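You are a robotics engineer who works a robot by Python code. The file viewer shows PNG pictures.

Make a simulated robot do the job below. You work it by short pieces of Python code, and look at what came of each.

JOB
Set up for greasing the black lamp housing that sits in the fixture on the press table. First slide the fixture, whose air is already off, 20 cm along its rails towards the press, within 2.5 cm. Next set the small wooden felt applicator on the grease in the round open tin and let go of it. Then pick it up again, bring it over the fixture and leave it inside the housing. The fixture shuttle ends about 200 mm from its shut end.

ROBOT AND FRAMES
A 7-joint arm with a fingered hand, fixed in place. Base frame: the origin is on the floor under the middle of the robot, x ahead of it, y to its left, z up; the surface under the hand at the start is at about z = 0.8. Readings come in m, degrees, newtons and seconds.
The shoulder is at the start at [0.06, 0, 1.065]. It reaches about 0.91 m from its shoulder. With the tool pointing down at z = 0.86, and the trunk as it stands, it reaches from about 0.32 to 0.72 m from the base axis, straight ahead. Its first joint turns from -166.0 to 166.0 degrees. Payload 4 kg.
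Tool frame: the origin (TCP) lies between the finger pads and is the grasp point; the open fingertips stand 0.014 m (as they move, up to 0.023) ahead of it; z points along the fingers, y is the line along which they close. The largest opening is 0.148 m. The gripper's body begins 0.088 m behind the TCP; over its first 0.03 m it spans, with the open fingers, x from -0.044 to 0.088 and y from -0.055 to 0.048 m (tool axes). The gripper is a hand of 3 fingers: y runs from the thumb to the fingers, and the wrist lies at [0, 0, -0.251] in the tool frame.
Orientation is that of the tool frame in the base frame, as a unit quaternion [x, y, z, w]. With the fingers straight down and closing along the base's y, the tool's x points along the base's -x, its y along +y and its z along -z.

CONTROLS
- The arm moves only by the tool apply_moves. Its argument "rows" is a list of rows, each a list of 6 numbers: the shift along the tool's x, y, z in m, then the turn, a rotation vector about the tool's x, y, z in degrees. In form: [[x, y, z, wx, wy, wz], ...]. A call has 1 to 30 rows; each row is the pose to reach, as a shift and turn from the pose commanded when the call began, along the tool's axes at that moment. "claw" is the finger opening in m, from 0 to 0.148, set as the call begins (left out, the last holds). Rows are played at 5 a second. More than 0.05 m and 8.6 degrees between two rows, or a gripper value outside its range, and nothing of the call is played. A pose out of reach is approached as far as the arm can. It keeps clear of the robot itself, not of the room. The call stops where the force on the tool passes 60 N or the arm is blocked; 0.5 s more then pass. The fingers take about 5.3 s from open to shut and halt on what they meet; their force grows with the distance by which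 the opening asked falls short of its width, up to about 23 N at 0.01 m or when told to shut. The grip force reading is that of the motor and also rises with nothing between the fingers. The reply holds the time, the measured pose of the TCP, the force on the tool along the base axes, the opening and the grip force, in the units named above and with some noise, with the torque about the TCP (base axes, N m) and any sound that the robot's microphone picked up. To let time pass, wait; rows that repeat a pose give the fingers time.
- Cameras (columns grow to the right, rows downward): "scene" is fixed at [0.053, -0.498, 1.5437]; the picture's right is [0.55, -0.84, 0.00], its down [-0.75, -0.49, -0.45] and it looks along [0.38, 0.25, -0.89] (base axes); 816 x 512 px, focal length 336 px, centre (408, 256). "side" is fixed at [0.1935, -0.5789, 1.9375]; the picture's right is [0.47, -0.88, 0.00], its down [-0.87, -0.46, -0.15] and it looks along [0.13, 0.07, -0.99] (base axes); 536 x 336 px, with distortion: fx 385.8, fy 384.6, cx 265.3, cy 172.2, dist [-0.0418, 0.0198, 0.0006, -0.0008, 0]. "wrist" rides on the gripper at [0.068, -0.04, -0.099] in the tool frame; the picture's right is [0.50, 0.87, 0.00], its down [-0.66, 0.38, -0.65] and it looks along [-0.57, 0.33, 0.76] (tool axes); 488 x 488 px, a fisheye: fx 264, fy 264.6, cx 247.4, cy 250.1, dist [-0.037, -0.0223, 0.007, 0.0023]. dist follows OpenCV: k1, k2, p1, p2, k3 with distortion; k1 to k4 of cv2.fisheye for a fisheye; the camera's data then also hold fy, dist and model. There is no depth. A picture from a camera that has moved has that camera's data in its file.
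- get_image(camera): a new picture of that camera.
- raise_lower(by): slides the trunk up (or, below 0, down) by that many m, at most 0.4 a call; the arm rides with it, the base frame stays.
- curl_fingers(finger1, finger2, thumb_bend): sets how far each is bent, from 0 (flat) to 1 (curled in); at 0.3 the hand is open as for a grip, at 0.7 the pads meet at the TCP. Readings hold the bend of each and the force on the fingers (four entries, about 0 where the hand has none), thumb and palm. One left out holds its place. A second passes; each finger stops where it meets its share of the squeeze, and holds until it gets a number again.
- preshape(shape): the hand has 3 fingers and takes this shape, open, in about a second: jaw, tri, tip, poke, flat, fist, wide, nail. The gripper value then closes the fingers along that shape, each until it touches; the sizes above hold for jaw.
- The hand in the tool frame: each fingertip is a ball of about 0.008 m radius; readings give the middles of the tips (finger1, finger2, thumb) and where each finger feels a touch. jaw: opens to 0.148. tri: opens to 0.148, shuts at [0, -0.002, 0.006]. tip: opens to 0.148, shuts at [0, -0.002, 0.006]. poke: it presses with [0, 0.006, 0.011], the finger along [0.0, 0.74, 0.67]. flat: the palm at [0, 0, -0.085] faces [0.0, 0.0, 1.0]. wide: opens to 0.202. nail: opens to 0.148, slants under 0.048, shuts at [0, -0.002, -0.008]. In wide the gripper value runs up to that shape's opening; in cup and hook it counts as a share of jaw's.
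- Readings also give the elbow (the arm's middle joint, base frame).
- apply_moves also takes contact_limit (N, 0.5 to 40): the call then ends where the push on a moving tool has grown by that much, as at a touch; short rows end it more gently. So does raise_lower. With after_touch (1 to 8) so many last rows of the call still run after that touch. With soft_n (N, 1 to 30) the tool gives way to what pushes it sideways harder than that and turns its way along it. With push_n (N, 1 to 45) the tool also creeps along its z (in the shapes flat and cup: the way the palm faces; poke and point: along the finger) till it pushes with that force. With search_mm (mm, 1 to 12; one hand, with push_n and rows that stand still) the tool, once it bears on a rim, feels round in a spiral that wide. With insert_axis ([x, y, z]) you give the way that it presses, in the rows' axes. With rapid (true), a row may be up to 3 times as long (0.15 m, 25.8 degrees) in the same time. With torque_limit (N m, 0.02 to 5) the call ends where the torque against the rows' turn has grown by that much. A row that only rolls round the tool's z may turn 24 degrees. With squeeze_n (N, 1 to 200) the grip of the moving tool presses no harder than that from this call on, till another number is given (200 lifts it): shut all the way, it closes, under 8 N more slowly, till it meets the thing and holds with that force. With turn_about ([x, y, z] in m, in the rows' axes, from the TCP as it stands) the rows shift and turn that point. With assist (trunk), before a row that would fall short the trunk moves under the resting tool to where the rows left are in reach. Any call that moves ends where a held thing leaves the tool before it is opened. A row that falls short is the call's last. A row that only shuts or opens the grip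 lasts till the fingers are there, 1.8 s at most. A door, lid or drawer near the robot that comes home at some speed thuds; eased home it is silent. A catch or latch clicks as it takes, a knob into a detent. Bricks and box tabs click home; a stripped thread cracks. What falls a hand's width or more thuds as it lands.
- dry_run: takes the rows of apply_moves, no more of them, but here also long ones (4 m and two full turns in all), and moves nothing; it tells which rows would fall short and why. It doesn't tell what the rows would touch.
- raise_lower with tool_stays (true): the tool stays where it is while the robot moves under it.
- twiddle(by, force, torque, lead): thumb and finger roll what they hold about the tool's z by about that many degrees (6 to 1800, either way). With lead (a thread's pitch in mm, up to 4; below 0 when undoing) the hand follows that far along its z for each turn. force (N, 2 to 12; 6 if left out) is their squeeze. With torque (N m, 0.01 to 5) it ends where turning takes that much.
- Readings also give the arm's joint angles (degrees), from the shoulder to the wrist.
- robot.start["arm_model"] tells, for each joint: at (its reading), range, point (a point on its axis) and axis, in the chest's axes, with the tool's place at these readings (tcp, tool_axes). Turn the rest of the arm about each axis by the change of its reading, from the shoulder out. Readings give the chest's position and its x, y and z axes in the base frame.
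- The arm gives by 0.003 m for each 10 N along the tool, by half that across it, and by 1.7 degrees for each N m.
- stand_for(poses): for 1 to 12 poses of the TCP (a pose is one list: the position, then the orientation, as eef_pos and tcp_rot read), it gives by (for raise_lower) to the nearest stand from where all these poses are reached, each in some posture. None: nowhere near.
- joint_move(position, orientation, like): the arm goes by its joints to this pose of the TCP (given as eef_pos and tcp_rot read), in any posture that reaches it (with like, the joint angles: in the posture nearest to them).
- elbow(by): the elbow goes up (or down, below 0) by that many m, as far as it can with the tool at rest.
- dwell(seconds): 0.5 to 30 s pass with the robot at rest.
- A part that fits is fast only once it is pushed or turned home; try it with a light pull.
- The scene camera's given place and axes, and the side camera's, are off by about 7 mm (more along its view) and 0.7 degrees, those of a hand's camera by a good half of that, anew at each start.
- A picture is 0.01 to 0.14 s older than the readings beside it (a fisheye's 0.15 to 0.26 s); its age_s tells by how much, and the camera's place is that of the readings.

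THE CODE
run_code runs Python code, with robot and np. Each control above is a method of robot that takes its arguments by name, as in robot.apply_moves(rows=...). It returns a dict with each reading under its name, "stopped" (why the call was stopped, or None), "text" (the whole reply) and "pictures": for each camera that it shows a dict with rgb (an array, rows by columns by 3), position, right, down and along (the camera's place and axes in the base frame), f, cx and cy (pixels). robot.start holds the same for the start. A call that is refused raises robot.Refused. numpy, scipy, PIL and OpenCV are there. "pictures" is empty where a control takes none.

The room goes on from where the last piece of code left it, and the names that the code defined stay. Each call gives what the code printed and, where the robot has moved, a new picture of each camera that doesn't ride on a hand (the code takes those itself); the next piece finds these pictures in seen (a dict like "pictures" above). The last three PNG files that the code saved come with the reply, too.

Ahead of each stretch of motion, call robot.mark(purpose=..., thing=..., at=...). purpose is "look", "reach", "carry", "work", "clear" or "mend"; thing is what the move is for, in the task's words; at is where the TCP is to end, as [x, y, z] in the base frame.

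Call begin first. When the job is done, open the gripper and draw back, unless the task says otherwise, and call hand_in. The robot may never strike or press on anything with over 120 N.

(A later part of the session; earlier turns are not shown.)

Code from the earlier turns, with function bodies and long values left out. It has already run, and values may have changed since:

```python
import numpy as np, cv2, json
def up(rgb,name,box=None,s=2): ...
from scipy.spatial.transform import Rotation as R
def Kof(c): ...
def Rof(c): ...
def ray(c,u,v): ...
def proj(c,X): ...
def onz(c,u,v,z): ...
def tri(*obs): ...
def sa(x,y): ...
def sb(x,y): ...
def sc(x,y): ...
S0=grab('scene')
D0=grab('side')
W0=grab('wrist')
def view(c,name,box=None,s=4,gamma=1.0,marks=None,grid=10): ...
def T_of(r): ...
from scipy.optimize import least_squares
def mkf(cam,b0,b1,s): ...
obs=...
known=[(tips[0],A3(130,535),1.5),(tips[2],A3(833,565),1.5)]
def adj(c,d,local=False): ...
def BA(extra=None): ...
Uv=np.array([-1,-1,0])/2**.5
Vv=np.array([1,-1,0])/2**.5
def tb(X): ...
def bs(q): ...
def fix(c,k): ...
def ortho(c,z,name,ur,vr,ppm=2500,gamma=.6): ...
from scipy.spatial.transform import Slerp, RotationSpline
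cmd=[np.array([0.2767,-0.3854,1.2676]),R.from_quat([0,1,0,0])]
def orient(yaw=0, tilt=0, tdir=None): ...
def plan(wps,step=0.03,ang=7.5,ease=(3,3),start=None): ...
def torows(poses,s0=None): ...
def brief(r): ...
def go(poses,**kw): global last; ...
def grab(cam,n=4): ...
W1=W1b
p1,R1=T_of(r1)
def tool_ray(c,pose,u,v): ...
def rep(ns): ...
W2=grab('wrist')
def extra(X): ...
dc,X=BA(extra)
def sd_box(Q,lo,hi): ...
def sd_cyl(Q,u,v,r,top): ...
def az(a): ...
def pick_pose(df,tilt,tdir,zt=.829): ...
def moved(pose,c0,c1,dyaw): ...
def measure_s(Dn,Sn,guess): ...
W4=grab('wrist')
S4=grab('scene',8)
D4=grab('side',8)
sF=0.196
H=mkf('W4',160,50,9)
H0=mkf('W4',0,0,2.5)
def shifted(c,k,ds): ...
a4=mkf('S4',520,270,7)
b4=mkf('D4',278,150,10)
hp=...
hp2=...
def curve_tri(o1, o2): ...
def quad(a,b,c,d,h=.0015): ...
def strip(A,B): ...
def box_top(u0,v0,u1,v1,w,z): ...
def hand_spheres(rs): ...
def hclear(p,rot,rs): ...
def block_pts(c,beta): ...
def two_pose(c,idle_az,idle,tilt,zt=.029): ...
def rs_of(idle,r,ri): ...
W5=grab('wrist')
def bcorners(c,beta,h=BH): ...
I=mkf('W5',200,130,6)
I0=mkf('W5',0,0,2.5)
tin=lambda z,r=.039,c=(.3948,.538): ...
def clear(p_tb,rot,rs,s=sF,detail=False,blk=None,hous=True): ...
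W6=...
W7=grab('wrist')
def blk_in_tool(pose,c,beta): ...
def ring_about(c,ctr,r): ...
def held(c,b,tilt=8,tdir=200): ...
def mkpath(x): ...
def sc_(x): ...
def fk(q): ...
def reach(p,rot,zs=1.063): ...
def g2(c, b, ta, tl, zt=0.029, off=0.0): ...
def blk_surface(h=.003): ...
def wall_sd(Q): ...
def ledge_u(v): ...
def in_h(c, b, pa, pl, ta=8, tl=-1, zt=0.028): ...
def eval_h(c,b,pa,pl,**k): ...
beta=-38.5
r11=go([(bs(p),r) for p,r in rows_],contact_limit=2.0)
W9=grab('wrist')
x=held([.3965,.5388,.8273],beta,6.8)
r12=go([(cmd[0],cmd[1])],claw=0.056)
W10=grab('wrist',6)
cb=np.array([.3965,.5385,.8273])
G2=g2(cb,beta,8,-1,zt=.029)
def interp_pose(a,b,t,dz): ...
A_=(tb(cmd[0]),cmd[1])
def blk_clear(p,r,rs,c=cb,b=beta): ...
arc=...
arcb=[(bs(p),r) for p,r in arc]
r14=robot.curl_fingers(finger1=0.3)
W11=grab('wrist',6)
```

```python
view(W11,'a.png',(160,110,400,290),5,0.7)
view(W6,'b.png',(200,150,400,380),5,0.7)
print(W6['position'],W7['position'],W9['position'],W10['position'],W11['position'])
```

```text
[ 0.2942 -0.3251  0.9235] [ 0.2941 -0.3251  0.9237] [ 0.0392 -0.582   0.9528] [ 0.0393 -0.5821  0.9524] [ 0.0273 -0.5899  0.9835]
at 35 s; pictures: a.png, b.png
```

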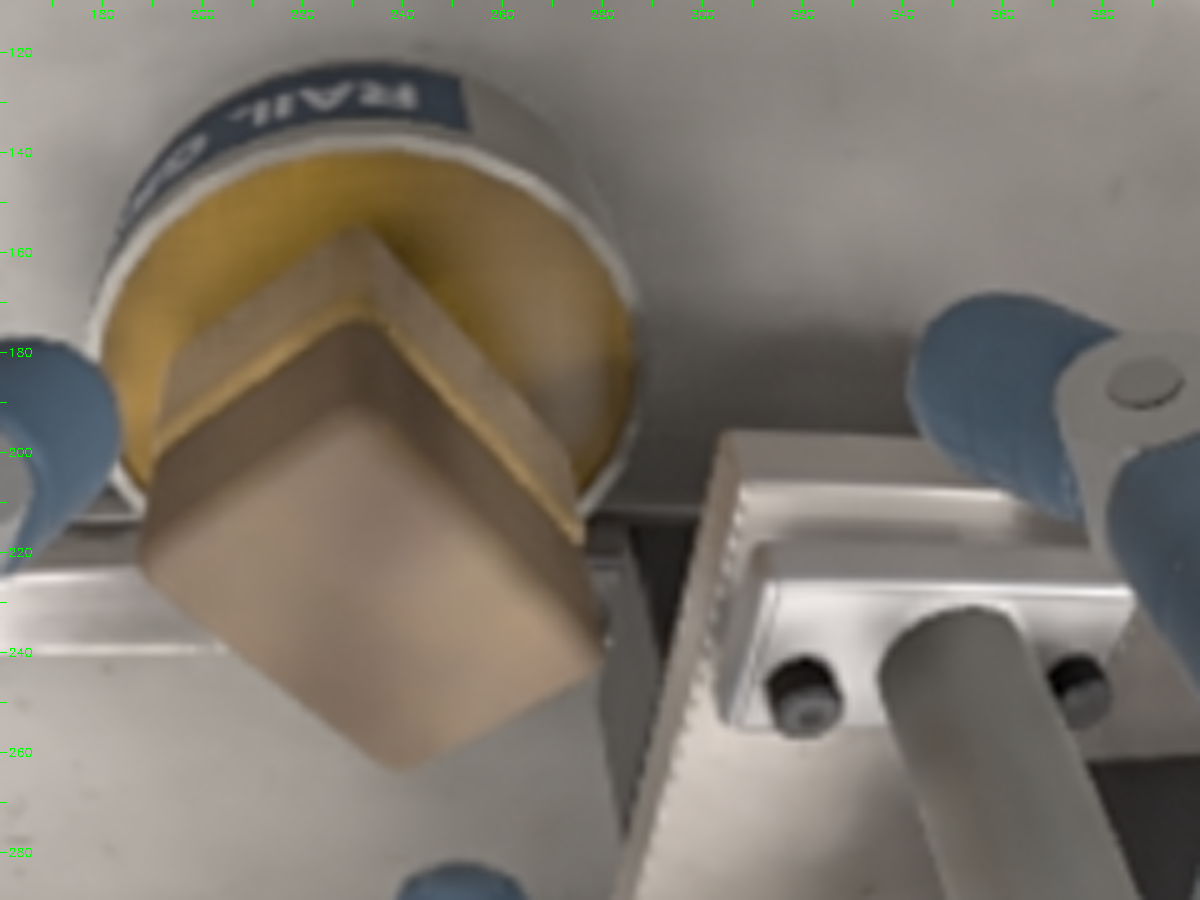

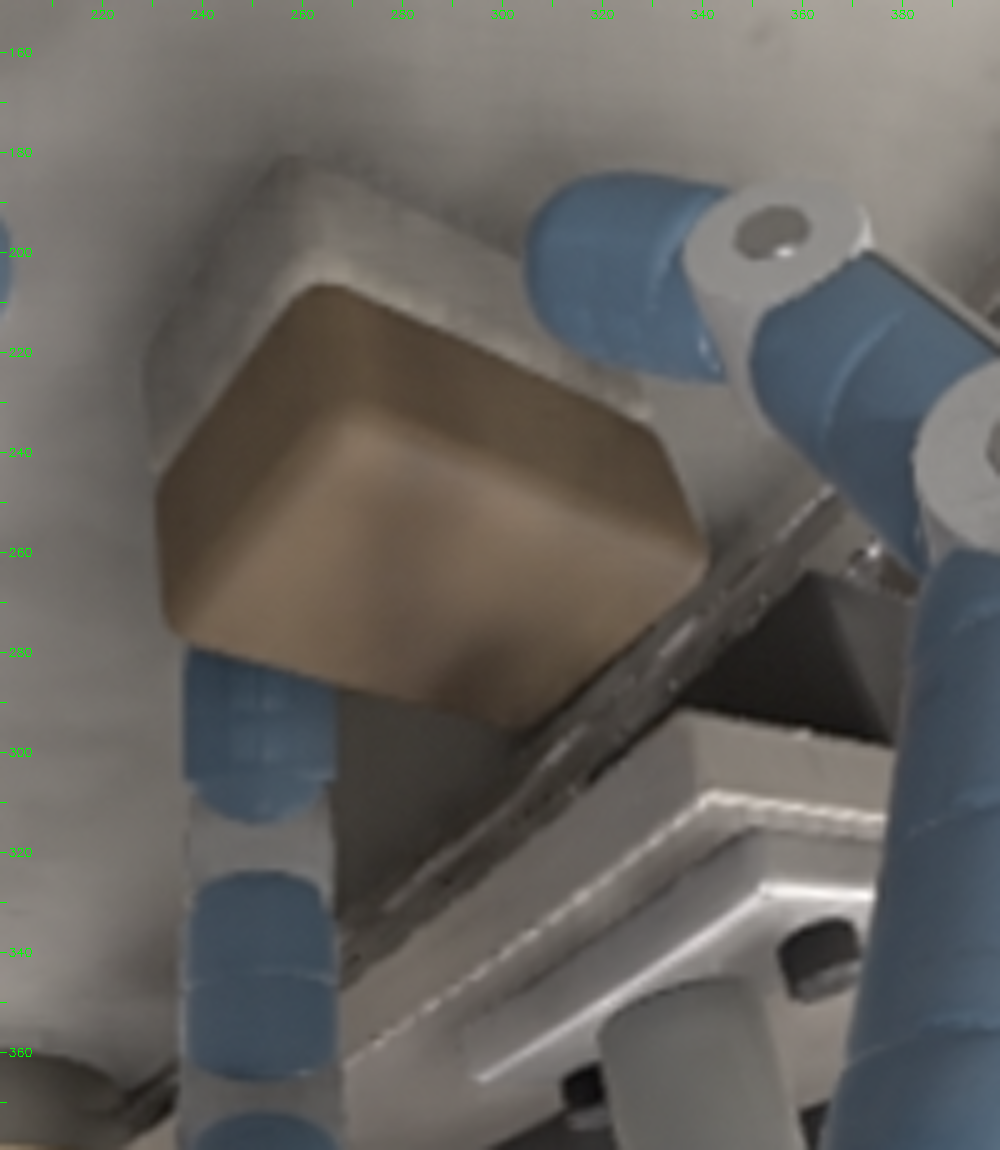

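```python
J=mkf('W6',200,150,5);K_=mkf('W10',150,100,4);M=mkf('W11',160,110,5);N7=mkf('W7',0,0,2.5);N11=mkf('W11',0,0,2.5)
C={'S':S0,'D':D0,'S4':S4,'D4':D4,'W0':W0,'W1':W1,'W2':W2,'W4':W4,'W5':W5,'W6':W6,'W10':W10,'W11':W11}
slid={'S4','D4','W4','W5','W6','W10','W11'}
O={k:list(v) for k,v in obs.items()}
static={'h0','h1','h2','h3','h4','h5','h6','r1','r2','drvtip','tin','apA','apB','mark1','mark2','mark3','mark4','mark5','washer','hole','hA','hB','hC','label'}
O['topNT']+=[H(788,445),I(783,693),J(708,797)]+O.pop('cornNT')
O['cornNL']+=[M(742,485)];O['boltNT2']+=[H(969,658),I(914,890)];O['boltNL']+=[M(806,713)];O['boltNL2']+=[M(1081,702)]
O['hA']=[H0(917,37),I0(1161,234)];O['hB']=[H0(862,127),I0(1080,356)];O['hC']=[H0(798,232),I0(982,485),('W6',*N7(1169,415)[1:])]
D7f=mkf('D4',170,130,6);S7f=mkf('S4',370,220,4)
O['hB']+=[D7f(482,31),S7f(353,76)];O['hC']+=[D7f(516,144),S7f(379,162)]
O['scr1']+=[D7f(599,400),S7f(534,445)];O['scr2']+=[D7f(661,601),S7f(604,651)];O['boltNL2']+=[D7f(580,656),S7f(498,714)];O['boltNL']+=[S7f(527,809)];O['boltNT']+=[D7f(481,322),S7f(398,383)]
O['h6']+=[K_(192,740)];O['mark5']+=[N11(385,262)]
O['label']=[K_(511,211),M(471,131)]
O.pop('apA');O.pop('apB');O.pop('ring')
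O['tab1']+=hp['tab1'][:2]
for k,v in {**hp,**hp2}.items():
    if k!='tab1':O[k]=list(v)
O['s1']+=[a4(669,87),b4(673,91)];O['s2']+=[a4(939,72),b4(944,51)];O['s3']+=[a4(1155,39)]
edges={'W6':(J,0,{'bn':[(185,445),(270,328)],'bs':[(380,300),(600,403)],'tb':[(220,649),(460,715)],'tf':[(560,698),(680,600)],'vn':[(157,520),(163,600)],'vf':[(670,455),(700,525)],'fs':[(360,180),(500,248)],'fn':[(240,205),(165,315)]}),
'W5':(I,0,{'bn':[(300,385),(380,278)],'bs':[(460,252),(640,350)],'tb':[(340,583),(560,668)],'tf':[(690,600),(650,643)],'vn':[(268,470),(274,520)]}),
'W4':(H,0,{'tb':[(340,466),(660,620)],'tf':[(838,410)]}),
'W10':(K_,1,{'bn':[(360,555),(440,452)],'bs':[(520,445),(700,532)],'tb':[(390,737),(580,789)],'tf':[(660,777),(760,693)],'vn':[(335,620),(337,690)],'vf':[(748,580),(772,635)],'fs':[(500,352),(610,403)],'fn':[(410,365),(345,458)]}),
'W11':(M,1,{'bn':[(185,428),(315,335)],'bs':[(410,355),(555,520)],'tb':[(180,607),(350,745)],'tf':[(450,752),(570,686)],'vn':[(150,485),(141,545)],'vf':[(586,565),(599,630)],'fs':[(410,272),(540,412)],'fn':[(310,256),(210,324)]})}
def edge_lines(g):
    L_,W_,H_,zb,dl,ep=g;l,w_=L_/2,W_/2
    return {'bn':([-l,0,zb],1),'bs':([0,-w_,zb],0),'tb':([0,w_-dl,H_-dl],0),'tf':([l-dl,0,H_-dl],1),'vn':([-l+dl,w_-dl,0],2),'vf':([l-dl,-w_+dl,0],2),'fs':([0,-w_+ep,0],0),'fn':([-l+ep,0,0],1)}
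def locray(c,u,v):
    o,d=ray(c,u,v);d=np.linalg.solve(Rof(c),d);return d/np.linalg.norm(d)
def ortho_R(c):
    U_,_,Vt=np.linalg.svd(Rof(c));return U_@Vt
sz=[['h0','h1','h2','h3','h4','h5','h6','r1','r2','hA','hB','hC'],['boltNL','boltNT','boltFL','boltNL2','boltNT2'],['postNL','postNT','postFL','postFT'],['scr1','scr2'],['cornNL','topNT'],['mark1','mark2','mark3','mark4','mark5']]
def BA2(extra=None,x_extra=()):
    names=list(O);ck=list(C);wk=[k for k in ck if k[0]=='W']
    M0={k:ortho_R(C[k]) for k in ck}
    ob=[(names.index(n),ck.index(c),locray(C[c],u,v),(n not in static) and (c in slid),C[c]['f']/(.4 if n not in {**hp,**hp2} else .8)) for n in names for c,u,v in O[n]]
    pi=np.array([o[0] for o in ob]);ci=np.array([o[1] for o in ob]);dl=np.array([o[2] for o in ob]);mv=np.array([o[3] for o in ob]);wt=np.array([o[4] for o in ob])
    X0=[]
    for n in names: X0.append(tri(*[(shifted(C[c],c[0],-sF if (n not in static and c in slid) else 0),u,v) for c,u,v in O[n]])[0])
    eo=[(ck.index(k),j,e,locray(C[k],*f(*p)[1:])) for k,(f,j,E_) in edges.items() for e,ps in E_.items() for p in ps]
    sym=[(locray(W1,253.3,405),.118),(locray(W1,256.7,460),.06),(locray(W1,252.2,290),.155)]
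    p12,R12=T_of(r12);tp=np.array(r11['fingertips'])
    nw=len(wk)
    def unpack(x):
        i=18+6*nw;return x[:18].reshape(3,6),x[18:i].reshape(-1,6),x[i:i+2],x[i+2:i+8],x[i+8:i+16].reshape(2,4),x[i+16:].reshape(-1,3)
    def camposes(d,nu):
        Ps=[];Ms=[]
        for k in ck:
            dd=d['SDW'.index(k[0])];p=C[k]['position']+M0[k]@dd[:3];m=M0[k]@R.from_rotvec(dd[3:]).as_matrix()
            if k[0]=='W': n_=nu[wk.index(k)];p=p+n_[:3];m=R.from_rotvec(n_[3:]).as_matrix()@m
            Ps.append(p);Ms.append(m)
        return np.array(Ps),np.array(Ms)
    def res(x):
        d,nu,s,g,bp,Xs=unpack(x);Ps,Ms=camposes(d,nu);Xd=dict(zip(names,Xs))
        v=Xs[pi]+mv[:,None]*(Uv*s[0]+Vv*s[1])-Ps[ci];v=np.einsum('nij,ni->nj',Ms[ci],v);v/=np.linalg.norm(v,axis=1,keepdims=True)
        r=list((np.cross(v,dl)*wt[:,None]).ravel())
        EL=edge_lines(g)
        for c,j,e,dd in eo:
            B=bs(np.array([az(np.degrees(bp[j,3])),az(np.degrees(bp[j,3])+90),[0,0,1]]));q=bs(bp[j,:3])+np.array(EL[e][0])@B
            n=np.cross(q-Ps[c],B[EL[e][1]]);r.append((Ms[c]@dd)@n/np.linalg.norm(n)*264/.6)
        B=bs(np.array([az(np.degrees(bp[1,3])),az(np.degrees(bp[1,3])+90),[0,0,1]]))
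        tl=(p12+nu[wk.index('W10'),:3]+R12.apply(tp)-bs(bp[1,:3]))@B.T
        r+=[(tl[0,1]+tl[1,1])/2/.0005,(tl[2,0]+g[0]/2+.0064)/.0007,(g[1]-.035)/.001,(g[4]-.001)/.0007,(g[5]-.001)/.001,(bp[0,2]-Xd['mark1'][2])/.0005,(Xd['mark1'][2]-.8)/.003,s[1]/.0005]
        r+=list((tb(Xd['postNT']-nu[wk.index('W2'),:3])[:2]-[-0.0696,0.5443])/0.001)
        for dd,dist in sym:
            q=C['W1']['position']+M0['W1']@(d[2,:3]+R.from_rotvec(d[2,3:]).apply(dd)*dist);r.append(R1.inv().apply(q-p1)@[.5,.866,0]/.0004)
        for Xk,(c,u,v_),s_ in known:
            vv=Ms[0].T@(Xk-Ps[0]);r+=list(np.cross(vv/np.linalg.norm(vv),locray(S0,u,v_))*335/2.5)
        for i,s_ in enumerate([1,1,.6]): r+=list(d[i,:3]/(np.array([.004,.004,.007])*s_))+list(d[i,3:]/(np.radians(.45)*s_))
        r+=list((nu[:,:3]/.0008).ravel())+list((nu[:,3:]/np.radians(.12)).ravel())
        for gz in sz:
            z=np.array([Xd[n][2] for n in gz]);r+=list((z-z.mean())/0.0005)
        return np.array(r)
    x0=np.r_[dc.ravel(),np.zeros(6*nw),[sF,0],[.05,.035,.04,.02,.001,.001],[.103,.5035,.8,np.radians(5),.3965,.5385,.828,np.radians(beta)],np.ravel(X0)]
    o=least_squares(res,x0,loss='soft_l1',f_scale=2,x_scale=.01,max_nfev=25)
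    d,nu,s,g,bp,Xs=unpack(o.x);Ps,Ms=camposes(d,nu)
    print('cost',o.cost,len(o.fun));print(d[:,:3],np.degrees(d[:,3:]));print('nu',np.c_[tb(nu[:,:3]),np.degrees(nu[:,3:])]);print('s',s,'g',g,'bp',bp[:,:3],np.degrees(bp[:,3]))
    CF={}
    for k,p,m in zip(ck,Ps,Ms): c=dict(C[k]);c['position']=p;c['right'],c['down'],c['along']=m.T;CF[k]=c
    return d,dict(zip(names,Xs)),s,g,bp,CF
import time;t0=time.time()
dc2,X2,s2,gB,bp,CF=BA2();print(time.time()-t0)
for n in ['postNT','postNL','cornNL','topNT','mark1','h1','tin']+list(hp)+list(hp2): print(n,tb(X2[n])+([s2[0],s2[1],0] if n not in static else 0))
```

```text
cost 1037.4224512919632 848
[[-0.001  -0.0041  0.0034]
 [ 0.0056  0.0013  0.    ]
 [-0.0034 -0.0015 -0.0013]] [[-0.5552 -0.1856  0.276 ]
 [-0.2764  0.0745 -0.2316]
 [ 0.0371  0.0407 -0.1012]]
nu [[-0.0001 -0.0006 -0.0001  0.0393  0.0448 -0.2456]
 [ 0.0007 -0.0004  0.0001 -0.0514  0.0661  0.271 ]
 [-0.0008  0.0002  0.0004 -0.0112  0.0321  0.    ]
 [ 0.0001  0.0001  0.0007  0.0638 -0.0262  0.1795]
 [-0.0005  0.0001  0.0021 -0.0017 -0.1413  0.1665]
 [ 0.0018  0.0016 -0.0015 -0.0843  0.0201 -0.4507]
 [ 0.0004 -0.0003 -0.0001 -0.0103  0.0482 -0.0148]
 [-0.001  -0.0004 -0.0015  0.041   0.0278  0.0536]]
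s [ 0.1961 -0.0003] g [0.0499 0.0352 0.0434 0.0233 0.0015 0.0003] bp [[0.1039 0.5035 0.8   ]
 [0.3963 0.5387 0.8317]] [  5.4372 -38.5079]
12.49446439743042
postNT [0.1264 0.545  1.0477]
postNL [0.3242 0.5447 1.0467]
cornNL [0.3545 0.5254 0.8654]
topNT [0.0969 0.5244 0.866 ]
mark1 [0.2549 0.6468 0.8   ]
h1 [0.1797 0.5899 0.8186]
tin [0.397  0.5394 0.8245]
ring1 [0.2321 0.7154 0.9194]
ring2 [0.2323 0.8074 0.9173]
ledge near in [0.2514 0.6572 0.9534]
ledge near out [0.2717 0.6575 0.953 ]
ledge far in [0.2337 0.8685 0.9539]
rim corner lead [0.2773 0.6445 0.9822]
rim corner near [0.2661 0.6295 0.9859]
rim corner trail [0.185  0.7043 0.9983]
rim far trail [0.2152 0.902  0.9932]
rim far lead [0.2582 0.8805 1.0306]
floor corner [0.2047 0.7231 0.9054]
outer corner [0.2984 0.6383 0.9636]
base corner [0.2989 0.6392 0.8676]
tab1 [0.3223 0.7872 0.9703]
sup1a [0.1386 0.7017 0.9474]
sup1b [0.149  0.7526 0.9549]
sup2a [0.1492 0.7632 0.9689]
pad a [0.1546 0.7792 0.9767]
pad b [0.1752 0.7737 0.98  ]
pad c [0.1718 0.8742 0.9832]
tab a [0.2884 0.7662 0.9697]
tab b [0.2855 0.8097 0.9691]
tab c [0.3368 0.7668 0.9671]
at 35 s; pictures: none, as the robot has not moved
```

```python
def outl(th_=2):
    for n in O:
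        for c,u,v in O[n]:
            x=X2[n]+((Uv*s2[0]+Vv*s2[1]) if (n not in static and c in slid) else 0)
            e=proj(CF[c],x)[0]-[u,v]
            if np.linalg.norm(e)>th_: print(n,c,np.round(e,1))
outl()
print(tb(onz(CF['W10'],*K_(192,740)[1:],.819)),tb(onz(CF['W6'],*N7(1169,415)[1:],.819)),tb(onz(CF['W6'],*N7(1043,571)[1:],.819)),tb(onz(CF['W11'],*N11(110,598)[1:],.819)))
```

```text
hB S4 [ 6.  21.2]
hC W5 [ 0.7 -2.1]
hC W6 [-48.2  56.8]
hC S4 [ 6.3 21.9]
rim corner lead W0 [-2.  -0.1]
[0.48   0.5892 0.819 ] [0.0013 0.5893 0.819 ] [0.0608 0.5895 0.819 ] [0.5999 0.5905 0.819 ]
at 35 s; pictures: none, as the robot has not moved
```

```python
O['hA']=[H0(917,37),I0(1161,234),S7f(353,76)]
O['hB']=[H0(862,127),I0(1080,356),D7f(482,31),S7f(379,162),('W6',*N7(1169,415)[1:])]
O['hC']=[H0(798,232),I0(982,485),D7f(516,144),('W6',*N7(1043,571)[1:])]
dc2,X2,s2,gB,bp,CF=BA2();outl(1.5)
for n in ['postNT','postNL','cornNL','topNT','mark1','h1','tin']+list(hp): print(n,tb(X2[n])+([s2[0],s2[1],0] if n not in static else 0))
```

```text
cost 85.93482499448515 851
[[-0.0004 -0.0039  0.0018]
 [ 0.0056  0.0009 -0.0006]
 [-0.0033 -0.0016 -0.002 ]] [[-0.4705 -0.2957  0.2868]
 [-0.2822  0.0557 -0.2482]
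 [-0.0454  0.0042 -0.0229]]
nu [[-0.0003 -0.0007 -0.      0.0419  0.0414 -0.1704]
 [ 0.0007 -0.0005 -0.     -0.0195  0.063   0.29  ]
 [-0.0009  0.0002  0.0004 -0.0102  0.025  -0.0035]
 [ 0.0003  0.0002  0.0005  0.0057 -0.018   0.0825]
 [-0.0005  0.0005  0.0017 -0.0784 -0.2287 -0.0611]
 [ 0.0015  0.0007 -0.001  -0.0185  0.081  -0.0244]
 [ 0.0003 -0.0003 -0.0001  0.0087  0.0653  0.0029]
 [-0.0011 -0.0004 -0.0013  0.0465  0.0253  0.056 ]]
s [ 0.1963 -0.0002] g [0.05   0.0352 0.0437 0.0233 0.0013 0.0001] bp [[0.1039 0.5038 0.7994]
 [0.3961 0.5393 0.831 ]] [  5.2651 -38.3706]
rim corner lead W0 [-2. -0.]
postNT [0.1261 0.5449 1.0484]
postNL [0.3241 0.5445 1.0474]
cornNL [0.3542 0.5252 0.8658]
topNT [0.0967 0.5246 0.8663]
mark1 [0.2544 0.6467 0.7995]
h1 [0.1792 0.5894 0.8195]
tin [0.3967 0.5389 0.8254]
ring1 [0.2318 0.7152 0.9202]
ring2 [0.2318 0.8071 0.9178]
ledge near in [0.2511 0.657  0.9541]
ledge near out [0.2714 0.6573 0.9536]
ledge far in [0.2333 0.8684 0.9543]
rim corner lead [0.2771 0.6443 0.9829]
rim corner near [0.2659 0.6293 0.9867]
rim corner trail [0.1849 0.704  0.9992]
rim far trail [0.2148 0.9018 0.9939]
rim far lead [0.2579 0.8805 1.0311]
floor corner [0.2044 0.7229 0.9062]
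outer corner [0.2982 0.6381 0.9642]
base corner [0.2986 0.639  0.8682]
tab1 [0.3221 0.7871 0.9709]
at 35 s; pictures: none, as the robot has not moved
```

```python
dc=dc2;BH=.0437;beta=-38.4
cb=np.array([.3966,.5393,.831])
G2=g2(cb,beta,8,-1,zt=.0315);print(G2[0],clear(*G2,[.082,.046,.046],detail=True))
A_=(tb(cmd[0]),cmd[1]);dz0=A_[0][2]-G2[0][2];A0_=(A_[0]-[0,0,dz0],A_[1])
dn=[interp_pose(A0_,G2,t,dz) for t,dz in [(.4,dz0-.002),(.85,dz0-.007),(1,.012),(1,.006),(1,.002),(1,0)]]
for p,r in dn: print(p,blk_clear(p,r,[.07,.046,.046],cb+[0,0,.002],beta))
robot.mark(purpose='reach',thing='felt applicator',at=bs(G2[0]).tolist())
r15=go([(bs(p),r) for p,r in dn],squeeze_n=6)
W12=grab('wrist',4)
view(W12,'a.png',None,2.5,0.7,marks=proj(fix(W12,'W'),bs(bcorners(cb,beta,BH))),grid=20)
```

```text
[0.3829 0.5274 0.8681] {'plate': (0.0151, 'f2'), 'footNL': (0.0213, 'f2'), 'bolt': (0.0295, 'f2'), 'postNL': (0.0147, 'body'), 'rod': (0.0143, 'cam')}
[0.3862 0.5264 0.8919] (0.0115, 'f2')
[0.3837 0.5272 0.8869] (0.0076, 'th')
[0.3829 0.5274 0.8801] (0.0065, 'th')
[0.3829 0.5274 0.8741] (0.0064, 'f2')
[0.3829 0.5274 0.8701] (0.0064, 'f2')
[0.3829 0.5274 0.8681] (0.0064, 'f2')
t 37.0 stopped None | pos tb [0.3826 0.5263 0.8682] cmd tb [0.3829 0.5274 0.8681] rot err [ 0.24 -0.13  0.1 ] F tb [ 0.1  0.  -1.4]
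t: 37.0
eef_pos: [0.1016, -0.6427, 0.8682]
tcp_rot: [0.547, 0.834, 0.026, 0.066]
wrist_force: [-0.1, -0.1, -1.4]
ft_torque: [0.01, 0.02, 0.02]
grip_width: 0.0757
grasp_force: 0.1
shape: fingers
bend: [0.43, 0.5, 0.49]
finger forces: [0.0, 0.0, 0.1, 0.1, 0.1, 0.0]
fingertips: [[0.0507, 0.0289, 0.0062], [-0.0408, 0.0231, 0.0057], [-0.0001, -0.0451, 0.0062]]
joint angles: [89.4, 63.4, 0.5, 44.7, 7.9, 70.4, -115.3]
elbow: [0.062, -0.3177, 1.1846]
joints allow a turn about the tool's z of: [300.0, -60.0]
trunk travel left (down, up): [-0.5, 0.09]
chest position: [-0.0002, -0.001, 1.0631]
chest axes: [[1.0, 0.0, 0.0], [0.0, 1.0, 0.0002], [0.0, -0.0002, 1.0]]
at 37 s; pictures: scene, side, a.png
```

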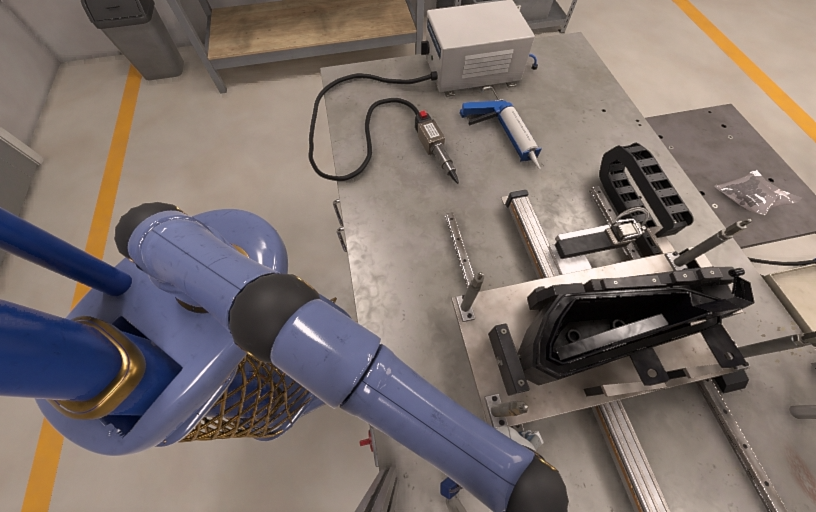

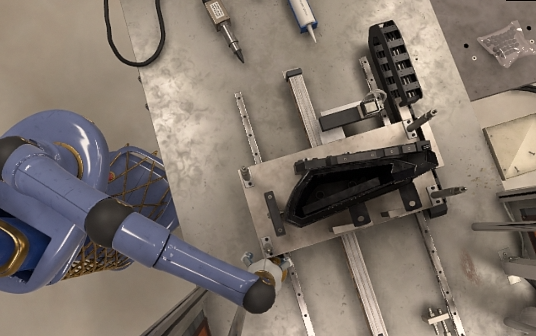

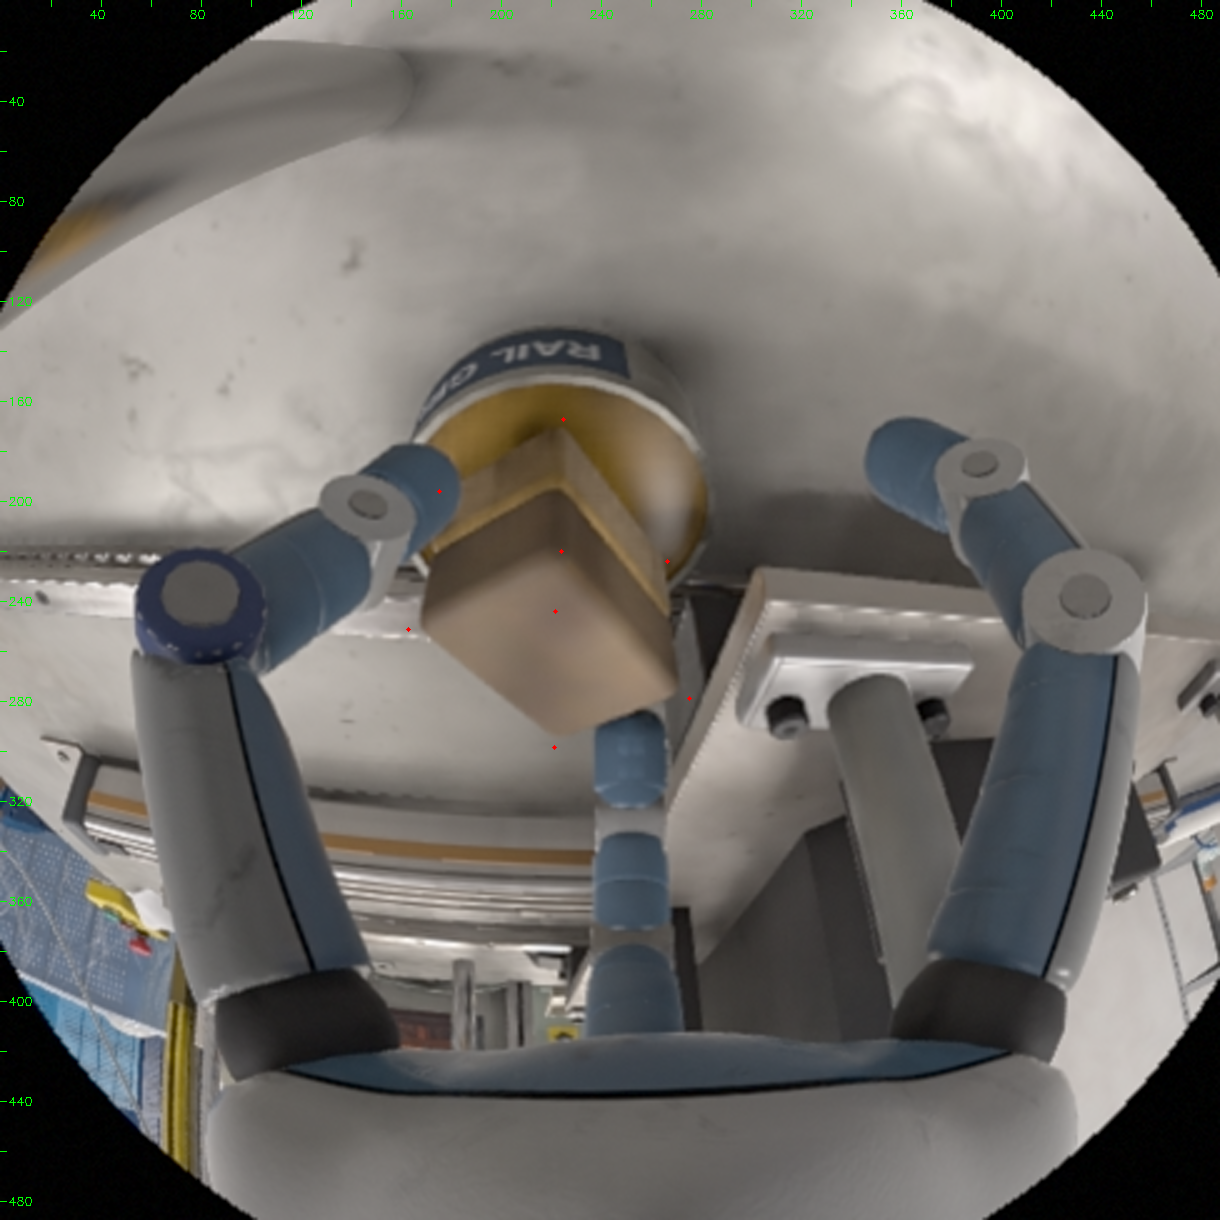

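```python
def fb(r): print(r['t'],r['stopped'],r['bend'],r['finger forces'],r['fingertips'],r.get('touch'),r['grasp_force'],r.get('mean force'))
r16=robot.curl_fingers(finger1=0.3,finger2=0.52,thumb_bend=0.52);fb(r16)
r16=robot.curl_fingers(finger1=0.3,finger2=0.52,thumb_bend=0.52);fb(r16)
r17=robot.curl_fingers(finger2=0.62,thumb_bend=0.62);fb(r17);print(r17['text'])
W13=grab('wrist',4)
view(W13,'a.png',None,2.5,0.7,marks=proj(fix(W13,'W'),bs(bcorners(cb,beta,BH))),grid=20)
```

```text
38.0 None [0.41, 0.52, 0.52] [0.1, 0.1, 0.0, 0.0, 0.1, 0.0] [[0.053, 0.0314, 0.0075], [-0.0366, 0.0197, 0.0064], [0.0, -0.0408, 0.0062]] None 0.1 [-0.41, 0.02, 0.14]
38.9 None [0.41, 0.52, 0.52] [0.0, 0.0, 0.0, 0.0, 0.0, 0.0] [[0.0542, 0.0313, 0.007], [-0.0366, 0.0197, 0.0064], [0.0, -0.0408, 0.0062]] None 0.1 [-0.17, 0.01, -0.19]
40.8 None [0.41, 0.53, 0.58] [0.1, 2.3, 0.1, 0.0, 2.2, 0.0] [[0.0542, 0.0313, 0.007], [-0.0313, 0.0199, 0.0084], [-0.0002, -0.0351, 0.0074]] [None, [-0.0292, 0.0138, 0.0064], [-0.0033, -0.0298, 0.0093]] 2.5 [0.11, -0.08, 0.47]
t: 40.8
eef_pos: [0.1013, -0.6429, 0.8682]
tcp_rot: [0.547, 0.834, 0.026, 0.065]
wrist_force: [-0.4, 0.0, 1.7]
mean force: [0.11, -0.08, 0.47]
ft_torque: [0.0, 0.03, -0.01]
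grip_width: 0.07
grasp_force: 2.5
shape: fingers
bend: [0.41, 0.53, 0.58]
finger forces: [0.1, 2.3, 0.1, 0.0, 2.2, 0.0]
fingertips: [[0.0542, 0.0313, 0.007], [-0.0313, 0.0199, 0.0084], [-0.0002, -0.0351, 0.0074]]
touch: [-, [-0.0292, 0.0138, 0.0064], [-0.0033, -0.0298, 0.0093]]
joint angles: [89.4, 63.4, 0.5, 44.6, 7.9, 70.3, -115.3]
elbow: [0.062, -0.3177, 1.1846]
trunk travel left (down, up): [-0.5, 0.09]
chest position: [-0.0003, -0.0008, 1.0632]
chest axes: [[1.0, 0.0, 0.0001], [0.0, 1.0, 0.0], [-0.0001, 0.0, 1.0]]
at 41 s; pictures: scene, side, a.png
```

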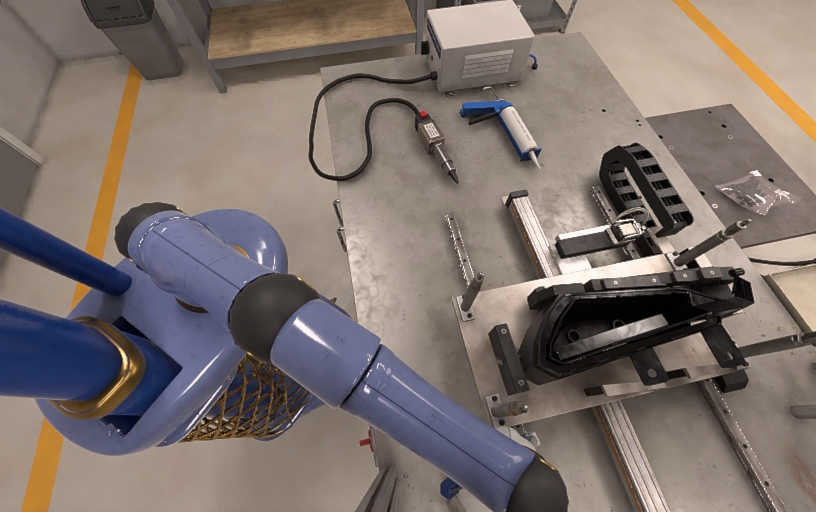

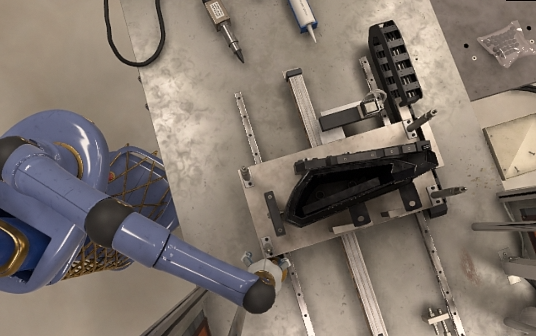

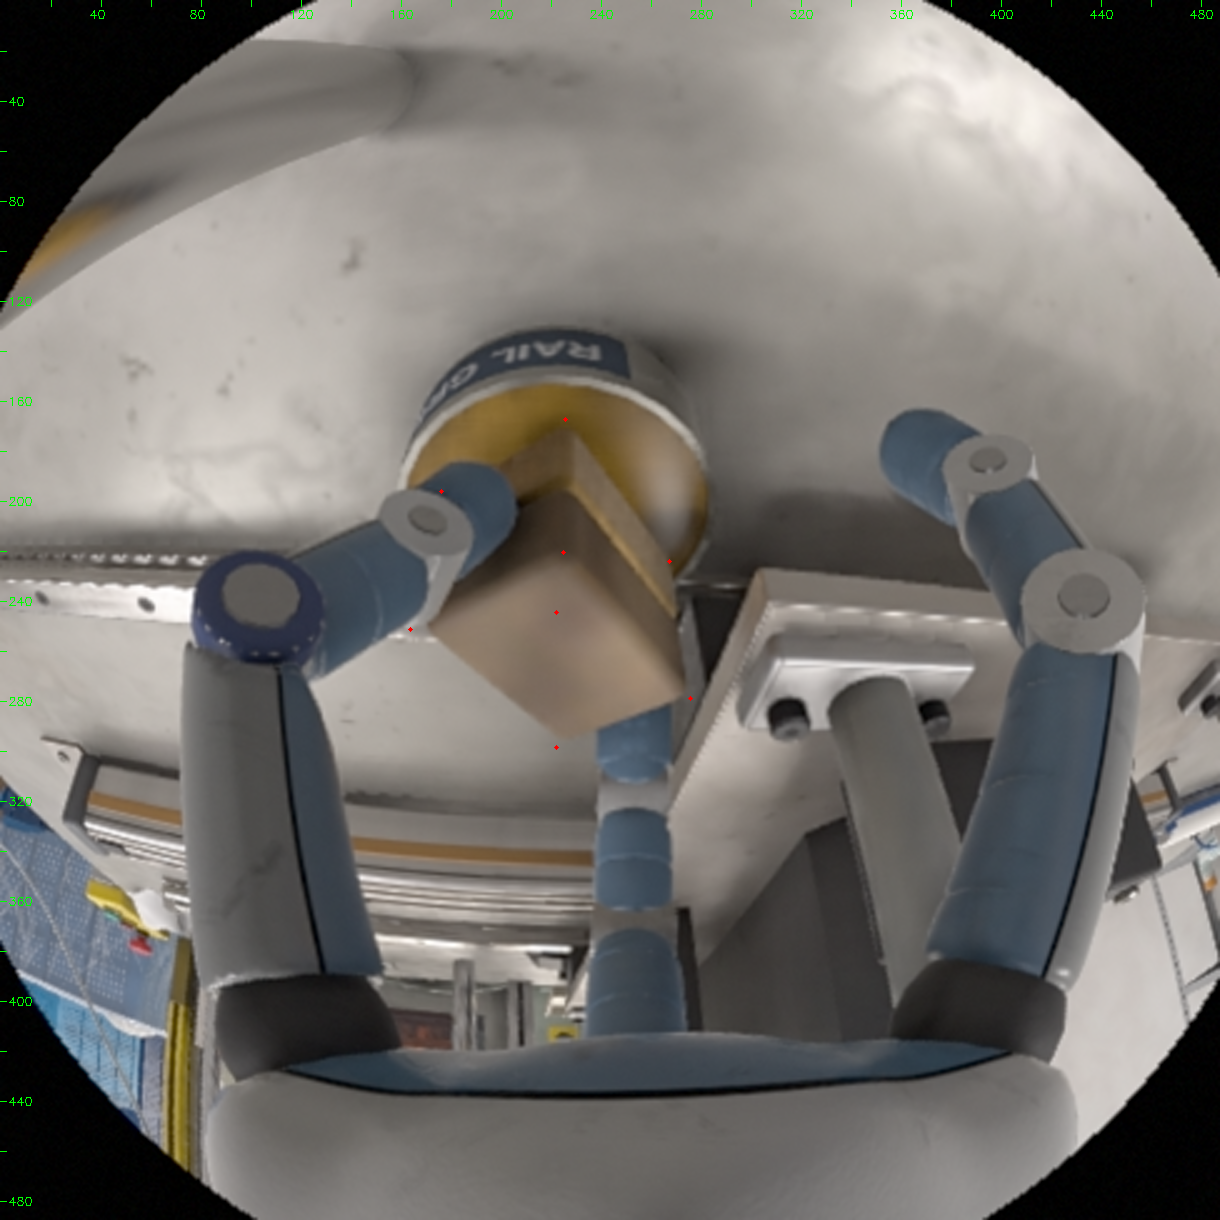

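```python
r18=robot.curl_fingers(finger1=0.3);fb(r18)
```

```text
41.6 None [0.38, 0.53, 0.58] [0.0, 2.1, 0.0, 0.1, 2.0, 0.0] [[0.058, 0.033, 0.0082], [-0.0313, 0.0199, 0.0084], [-0.0002, -0.0351, 0.0074]] [None, [-0.029, 0.0141, 0.007], [-0.0028, -0.0293, 0.009]] 2.2 [0.06, -0.11, 1.89]
at 42 s; pictures: scene, side
```

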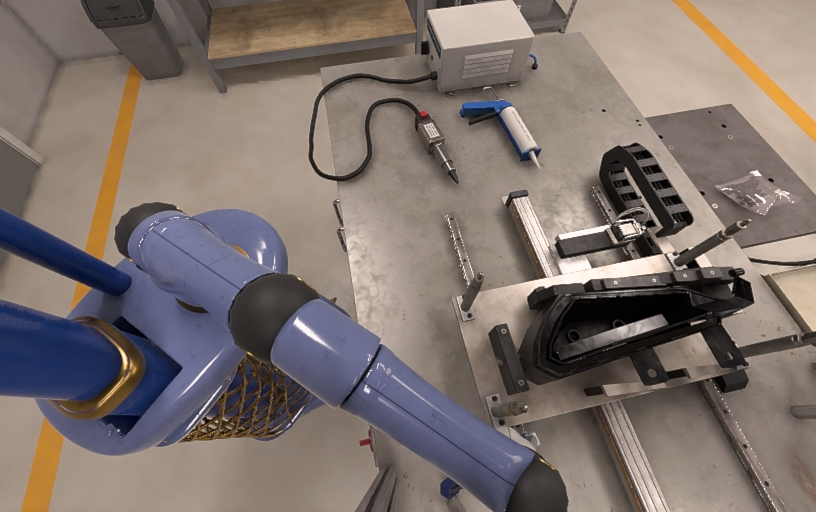

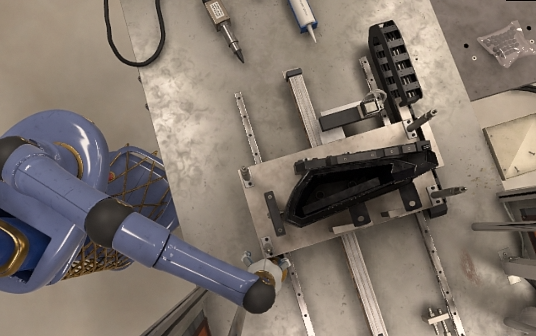

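```python
r19=go([(cmd[0]+[0,0,.001],cmd[1])],squeeze_n=13)
r20=robot.curl_fingers(finger1=0.3);fb(r20)
```

```text
t 42.3 stopped None | pos tb [0.3825 0.527  0.869 ] cmd tb [0.3829 0.5274 0.8691] rot err [ 0.31 -0.04  0.1 ] F tb [-0.9 -0.1  0.8]
t: 42.3
eef_pos: [0.1022, -0.6431, 0.869]
tcp_rot: [0.547, 0.834, 0.026, 0.065]
wrist_force: [0.6, 0.7, 0.8]
ft_torque: [0.0, 0.01, -0.02]
grip_width: 0.0801
grasp_force: 2.0
shape: fingers
bend: [0.35, 0.53, 0.58]
finger forces: [0.0, 2.1, 0.0, 0.0, 2.1, 0.0]
fingertips: [[0.0632, 0.036, 0.0084], [-0.0313, 0.0199, 0.0084], [-0.0002, -0.0351, 0.0074]]
touch: [-, [-0.0294, 0.0136, 0.0077], [-0.003, -0.029, 0.0085]]
joint angles: [89.4, 63.4, 0.5, 44.5, 7.9, 70.5, -115.2]
elbow: [0.062, -0.3177, 1.1846]
joints allow a turn about the tool's z of: [300.0, -60.0]
trunk travel left (down, up): [-0.5, 0.09]
chest position: [-0.0002, -0.0009, 1.0631]
chest axes: [[1.0, 0.0, 0.0], [0.0, 1.0, 0.0001], [0.0, -0.0001, 1.0]]
43.2 None [0.3, 0.53, 0.58] [0.0, 2.0, 0.0, 0.1, 1.9, 0.0] [[0.071, 0.0405, 0.0067], [-0.0313, 0.0199, 0.0084], [-0.0002, -0.0351, 0.0074]] [None, [-0.0284, 0.0143, 0.0077], [-0.0038, -0.0293, 0.0085]] 2.3 [-0.04, 0.14, -0.03]
at 43 s; pictures: scene, side
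```

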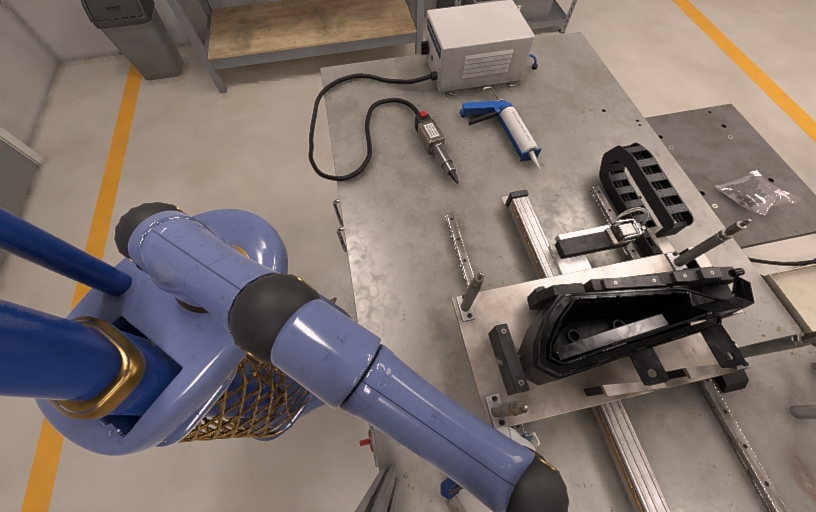

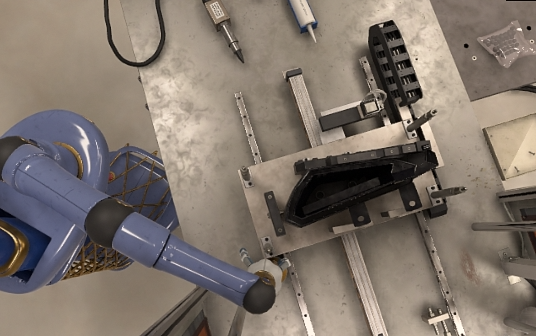

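```python
r21=robot.curl_fingers(finger2=0.63,thumb_bend=0.65);fb(r21)
W14=grab('wrist',4)
ff=r21['finger forces']
if ff[1]>1.5 and ff[4]>1.5:
    robot.mark(purpose='carry',thing='felt applicator',at=bs([.206,.725,.965]).tolist())
    r22=robot.raise_lower(by=0.085);cmd[0]=cmd[0]+[0,0,.085];brief(r22)
W15=grab('wrist',6)
view(W14,'a.png',(130,110,370,330),4,0.7,marks=proj(fix(W14,'W'),bs(bcorners(cb,beta,BH))))
view(W15,'b.png',None,2.5,0.7,grid=20)
view(W15,'c.png',(150,150,310,310),6,0.7)
```

```text
44.1 None [0.3, 0.53, 0.6] [0.1, 5.4, 0.1, 0.1, 5.7, 0.0] [[0.071, 0.0405, 0.0067], [-0.0312, 0.0199, 0.0077], [-0.0003, -0.0321, 0.0093]] [None, [-0.0294, 0.0154, 0.0068], [-0.0037, -0.0279, 0.0095]] 6.0 [-0.53, 0.01, 0.83]
t 45.6 stopped None | pos tb [0.3828 0.5271 0.9541] cmd tb [0.3829 0.5274 0.9541] rot err [ 0.15 -0.07  0.09] F tb [1.  0.6 0. ]
t: 45.6
eef_pos: [0.102, -0.6434, 0.9541]
tcp_rot: [0.547, 0.834, 0.025, 0.066]
wrist_force: [-0.3, -1.1, 0.0]
ft_torque: [0.0, 0.03, -0.01]
grip_width: 0.0873
grasp_force: 5.3
shape: fingers
bend: [0.3, 0.54, 0.6]
finger forces: [0.0, 5.2, 0.0, 0.0, 5.2, 0.0]
fingertips: [[0.071, 0.0405, 0.0067], [-0.0312, 0.0199, 0.0077], [-0.0003, -0.0325, 0.0094]]
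touch: [-, [-0.0282, 0.0159, 0.0074], [-0.0029, -0.0282, 0.0101]]
joint angles: [89.1, 63.4, -0.5, 44.8, 8.8, 70.3, -115.6]
elbow: [0.066, -0.3173, 1.27]
trunk travel left (down, up): [-0.585, 0.005]
chest position: [0.0008, -0.0005, 1.1508]
chest axes: [[1.0, 0.0, 0.0], [0.0, 1.0, 0.0001], [0.0, -0.0001, 1.0]]
at 46 s; pictures: scene, side, a.png, b.png, c.png
```

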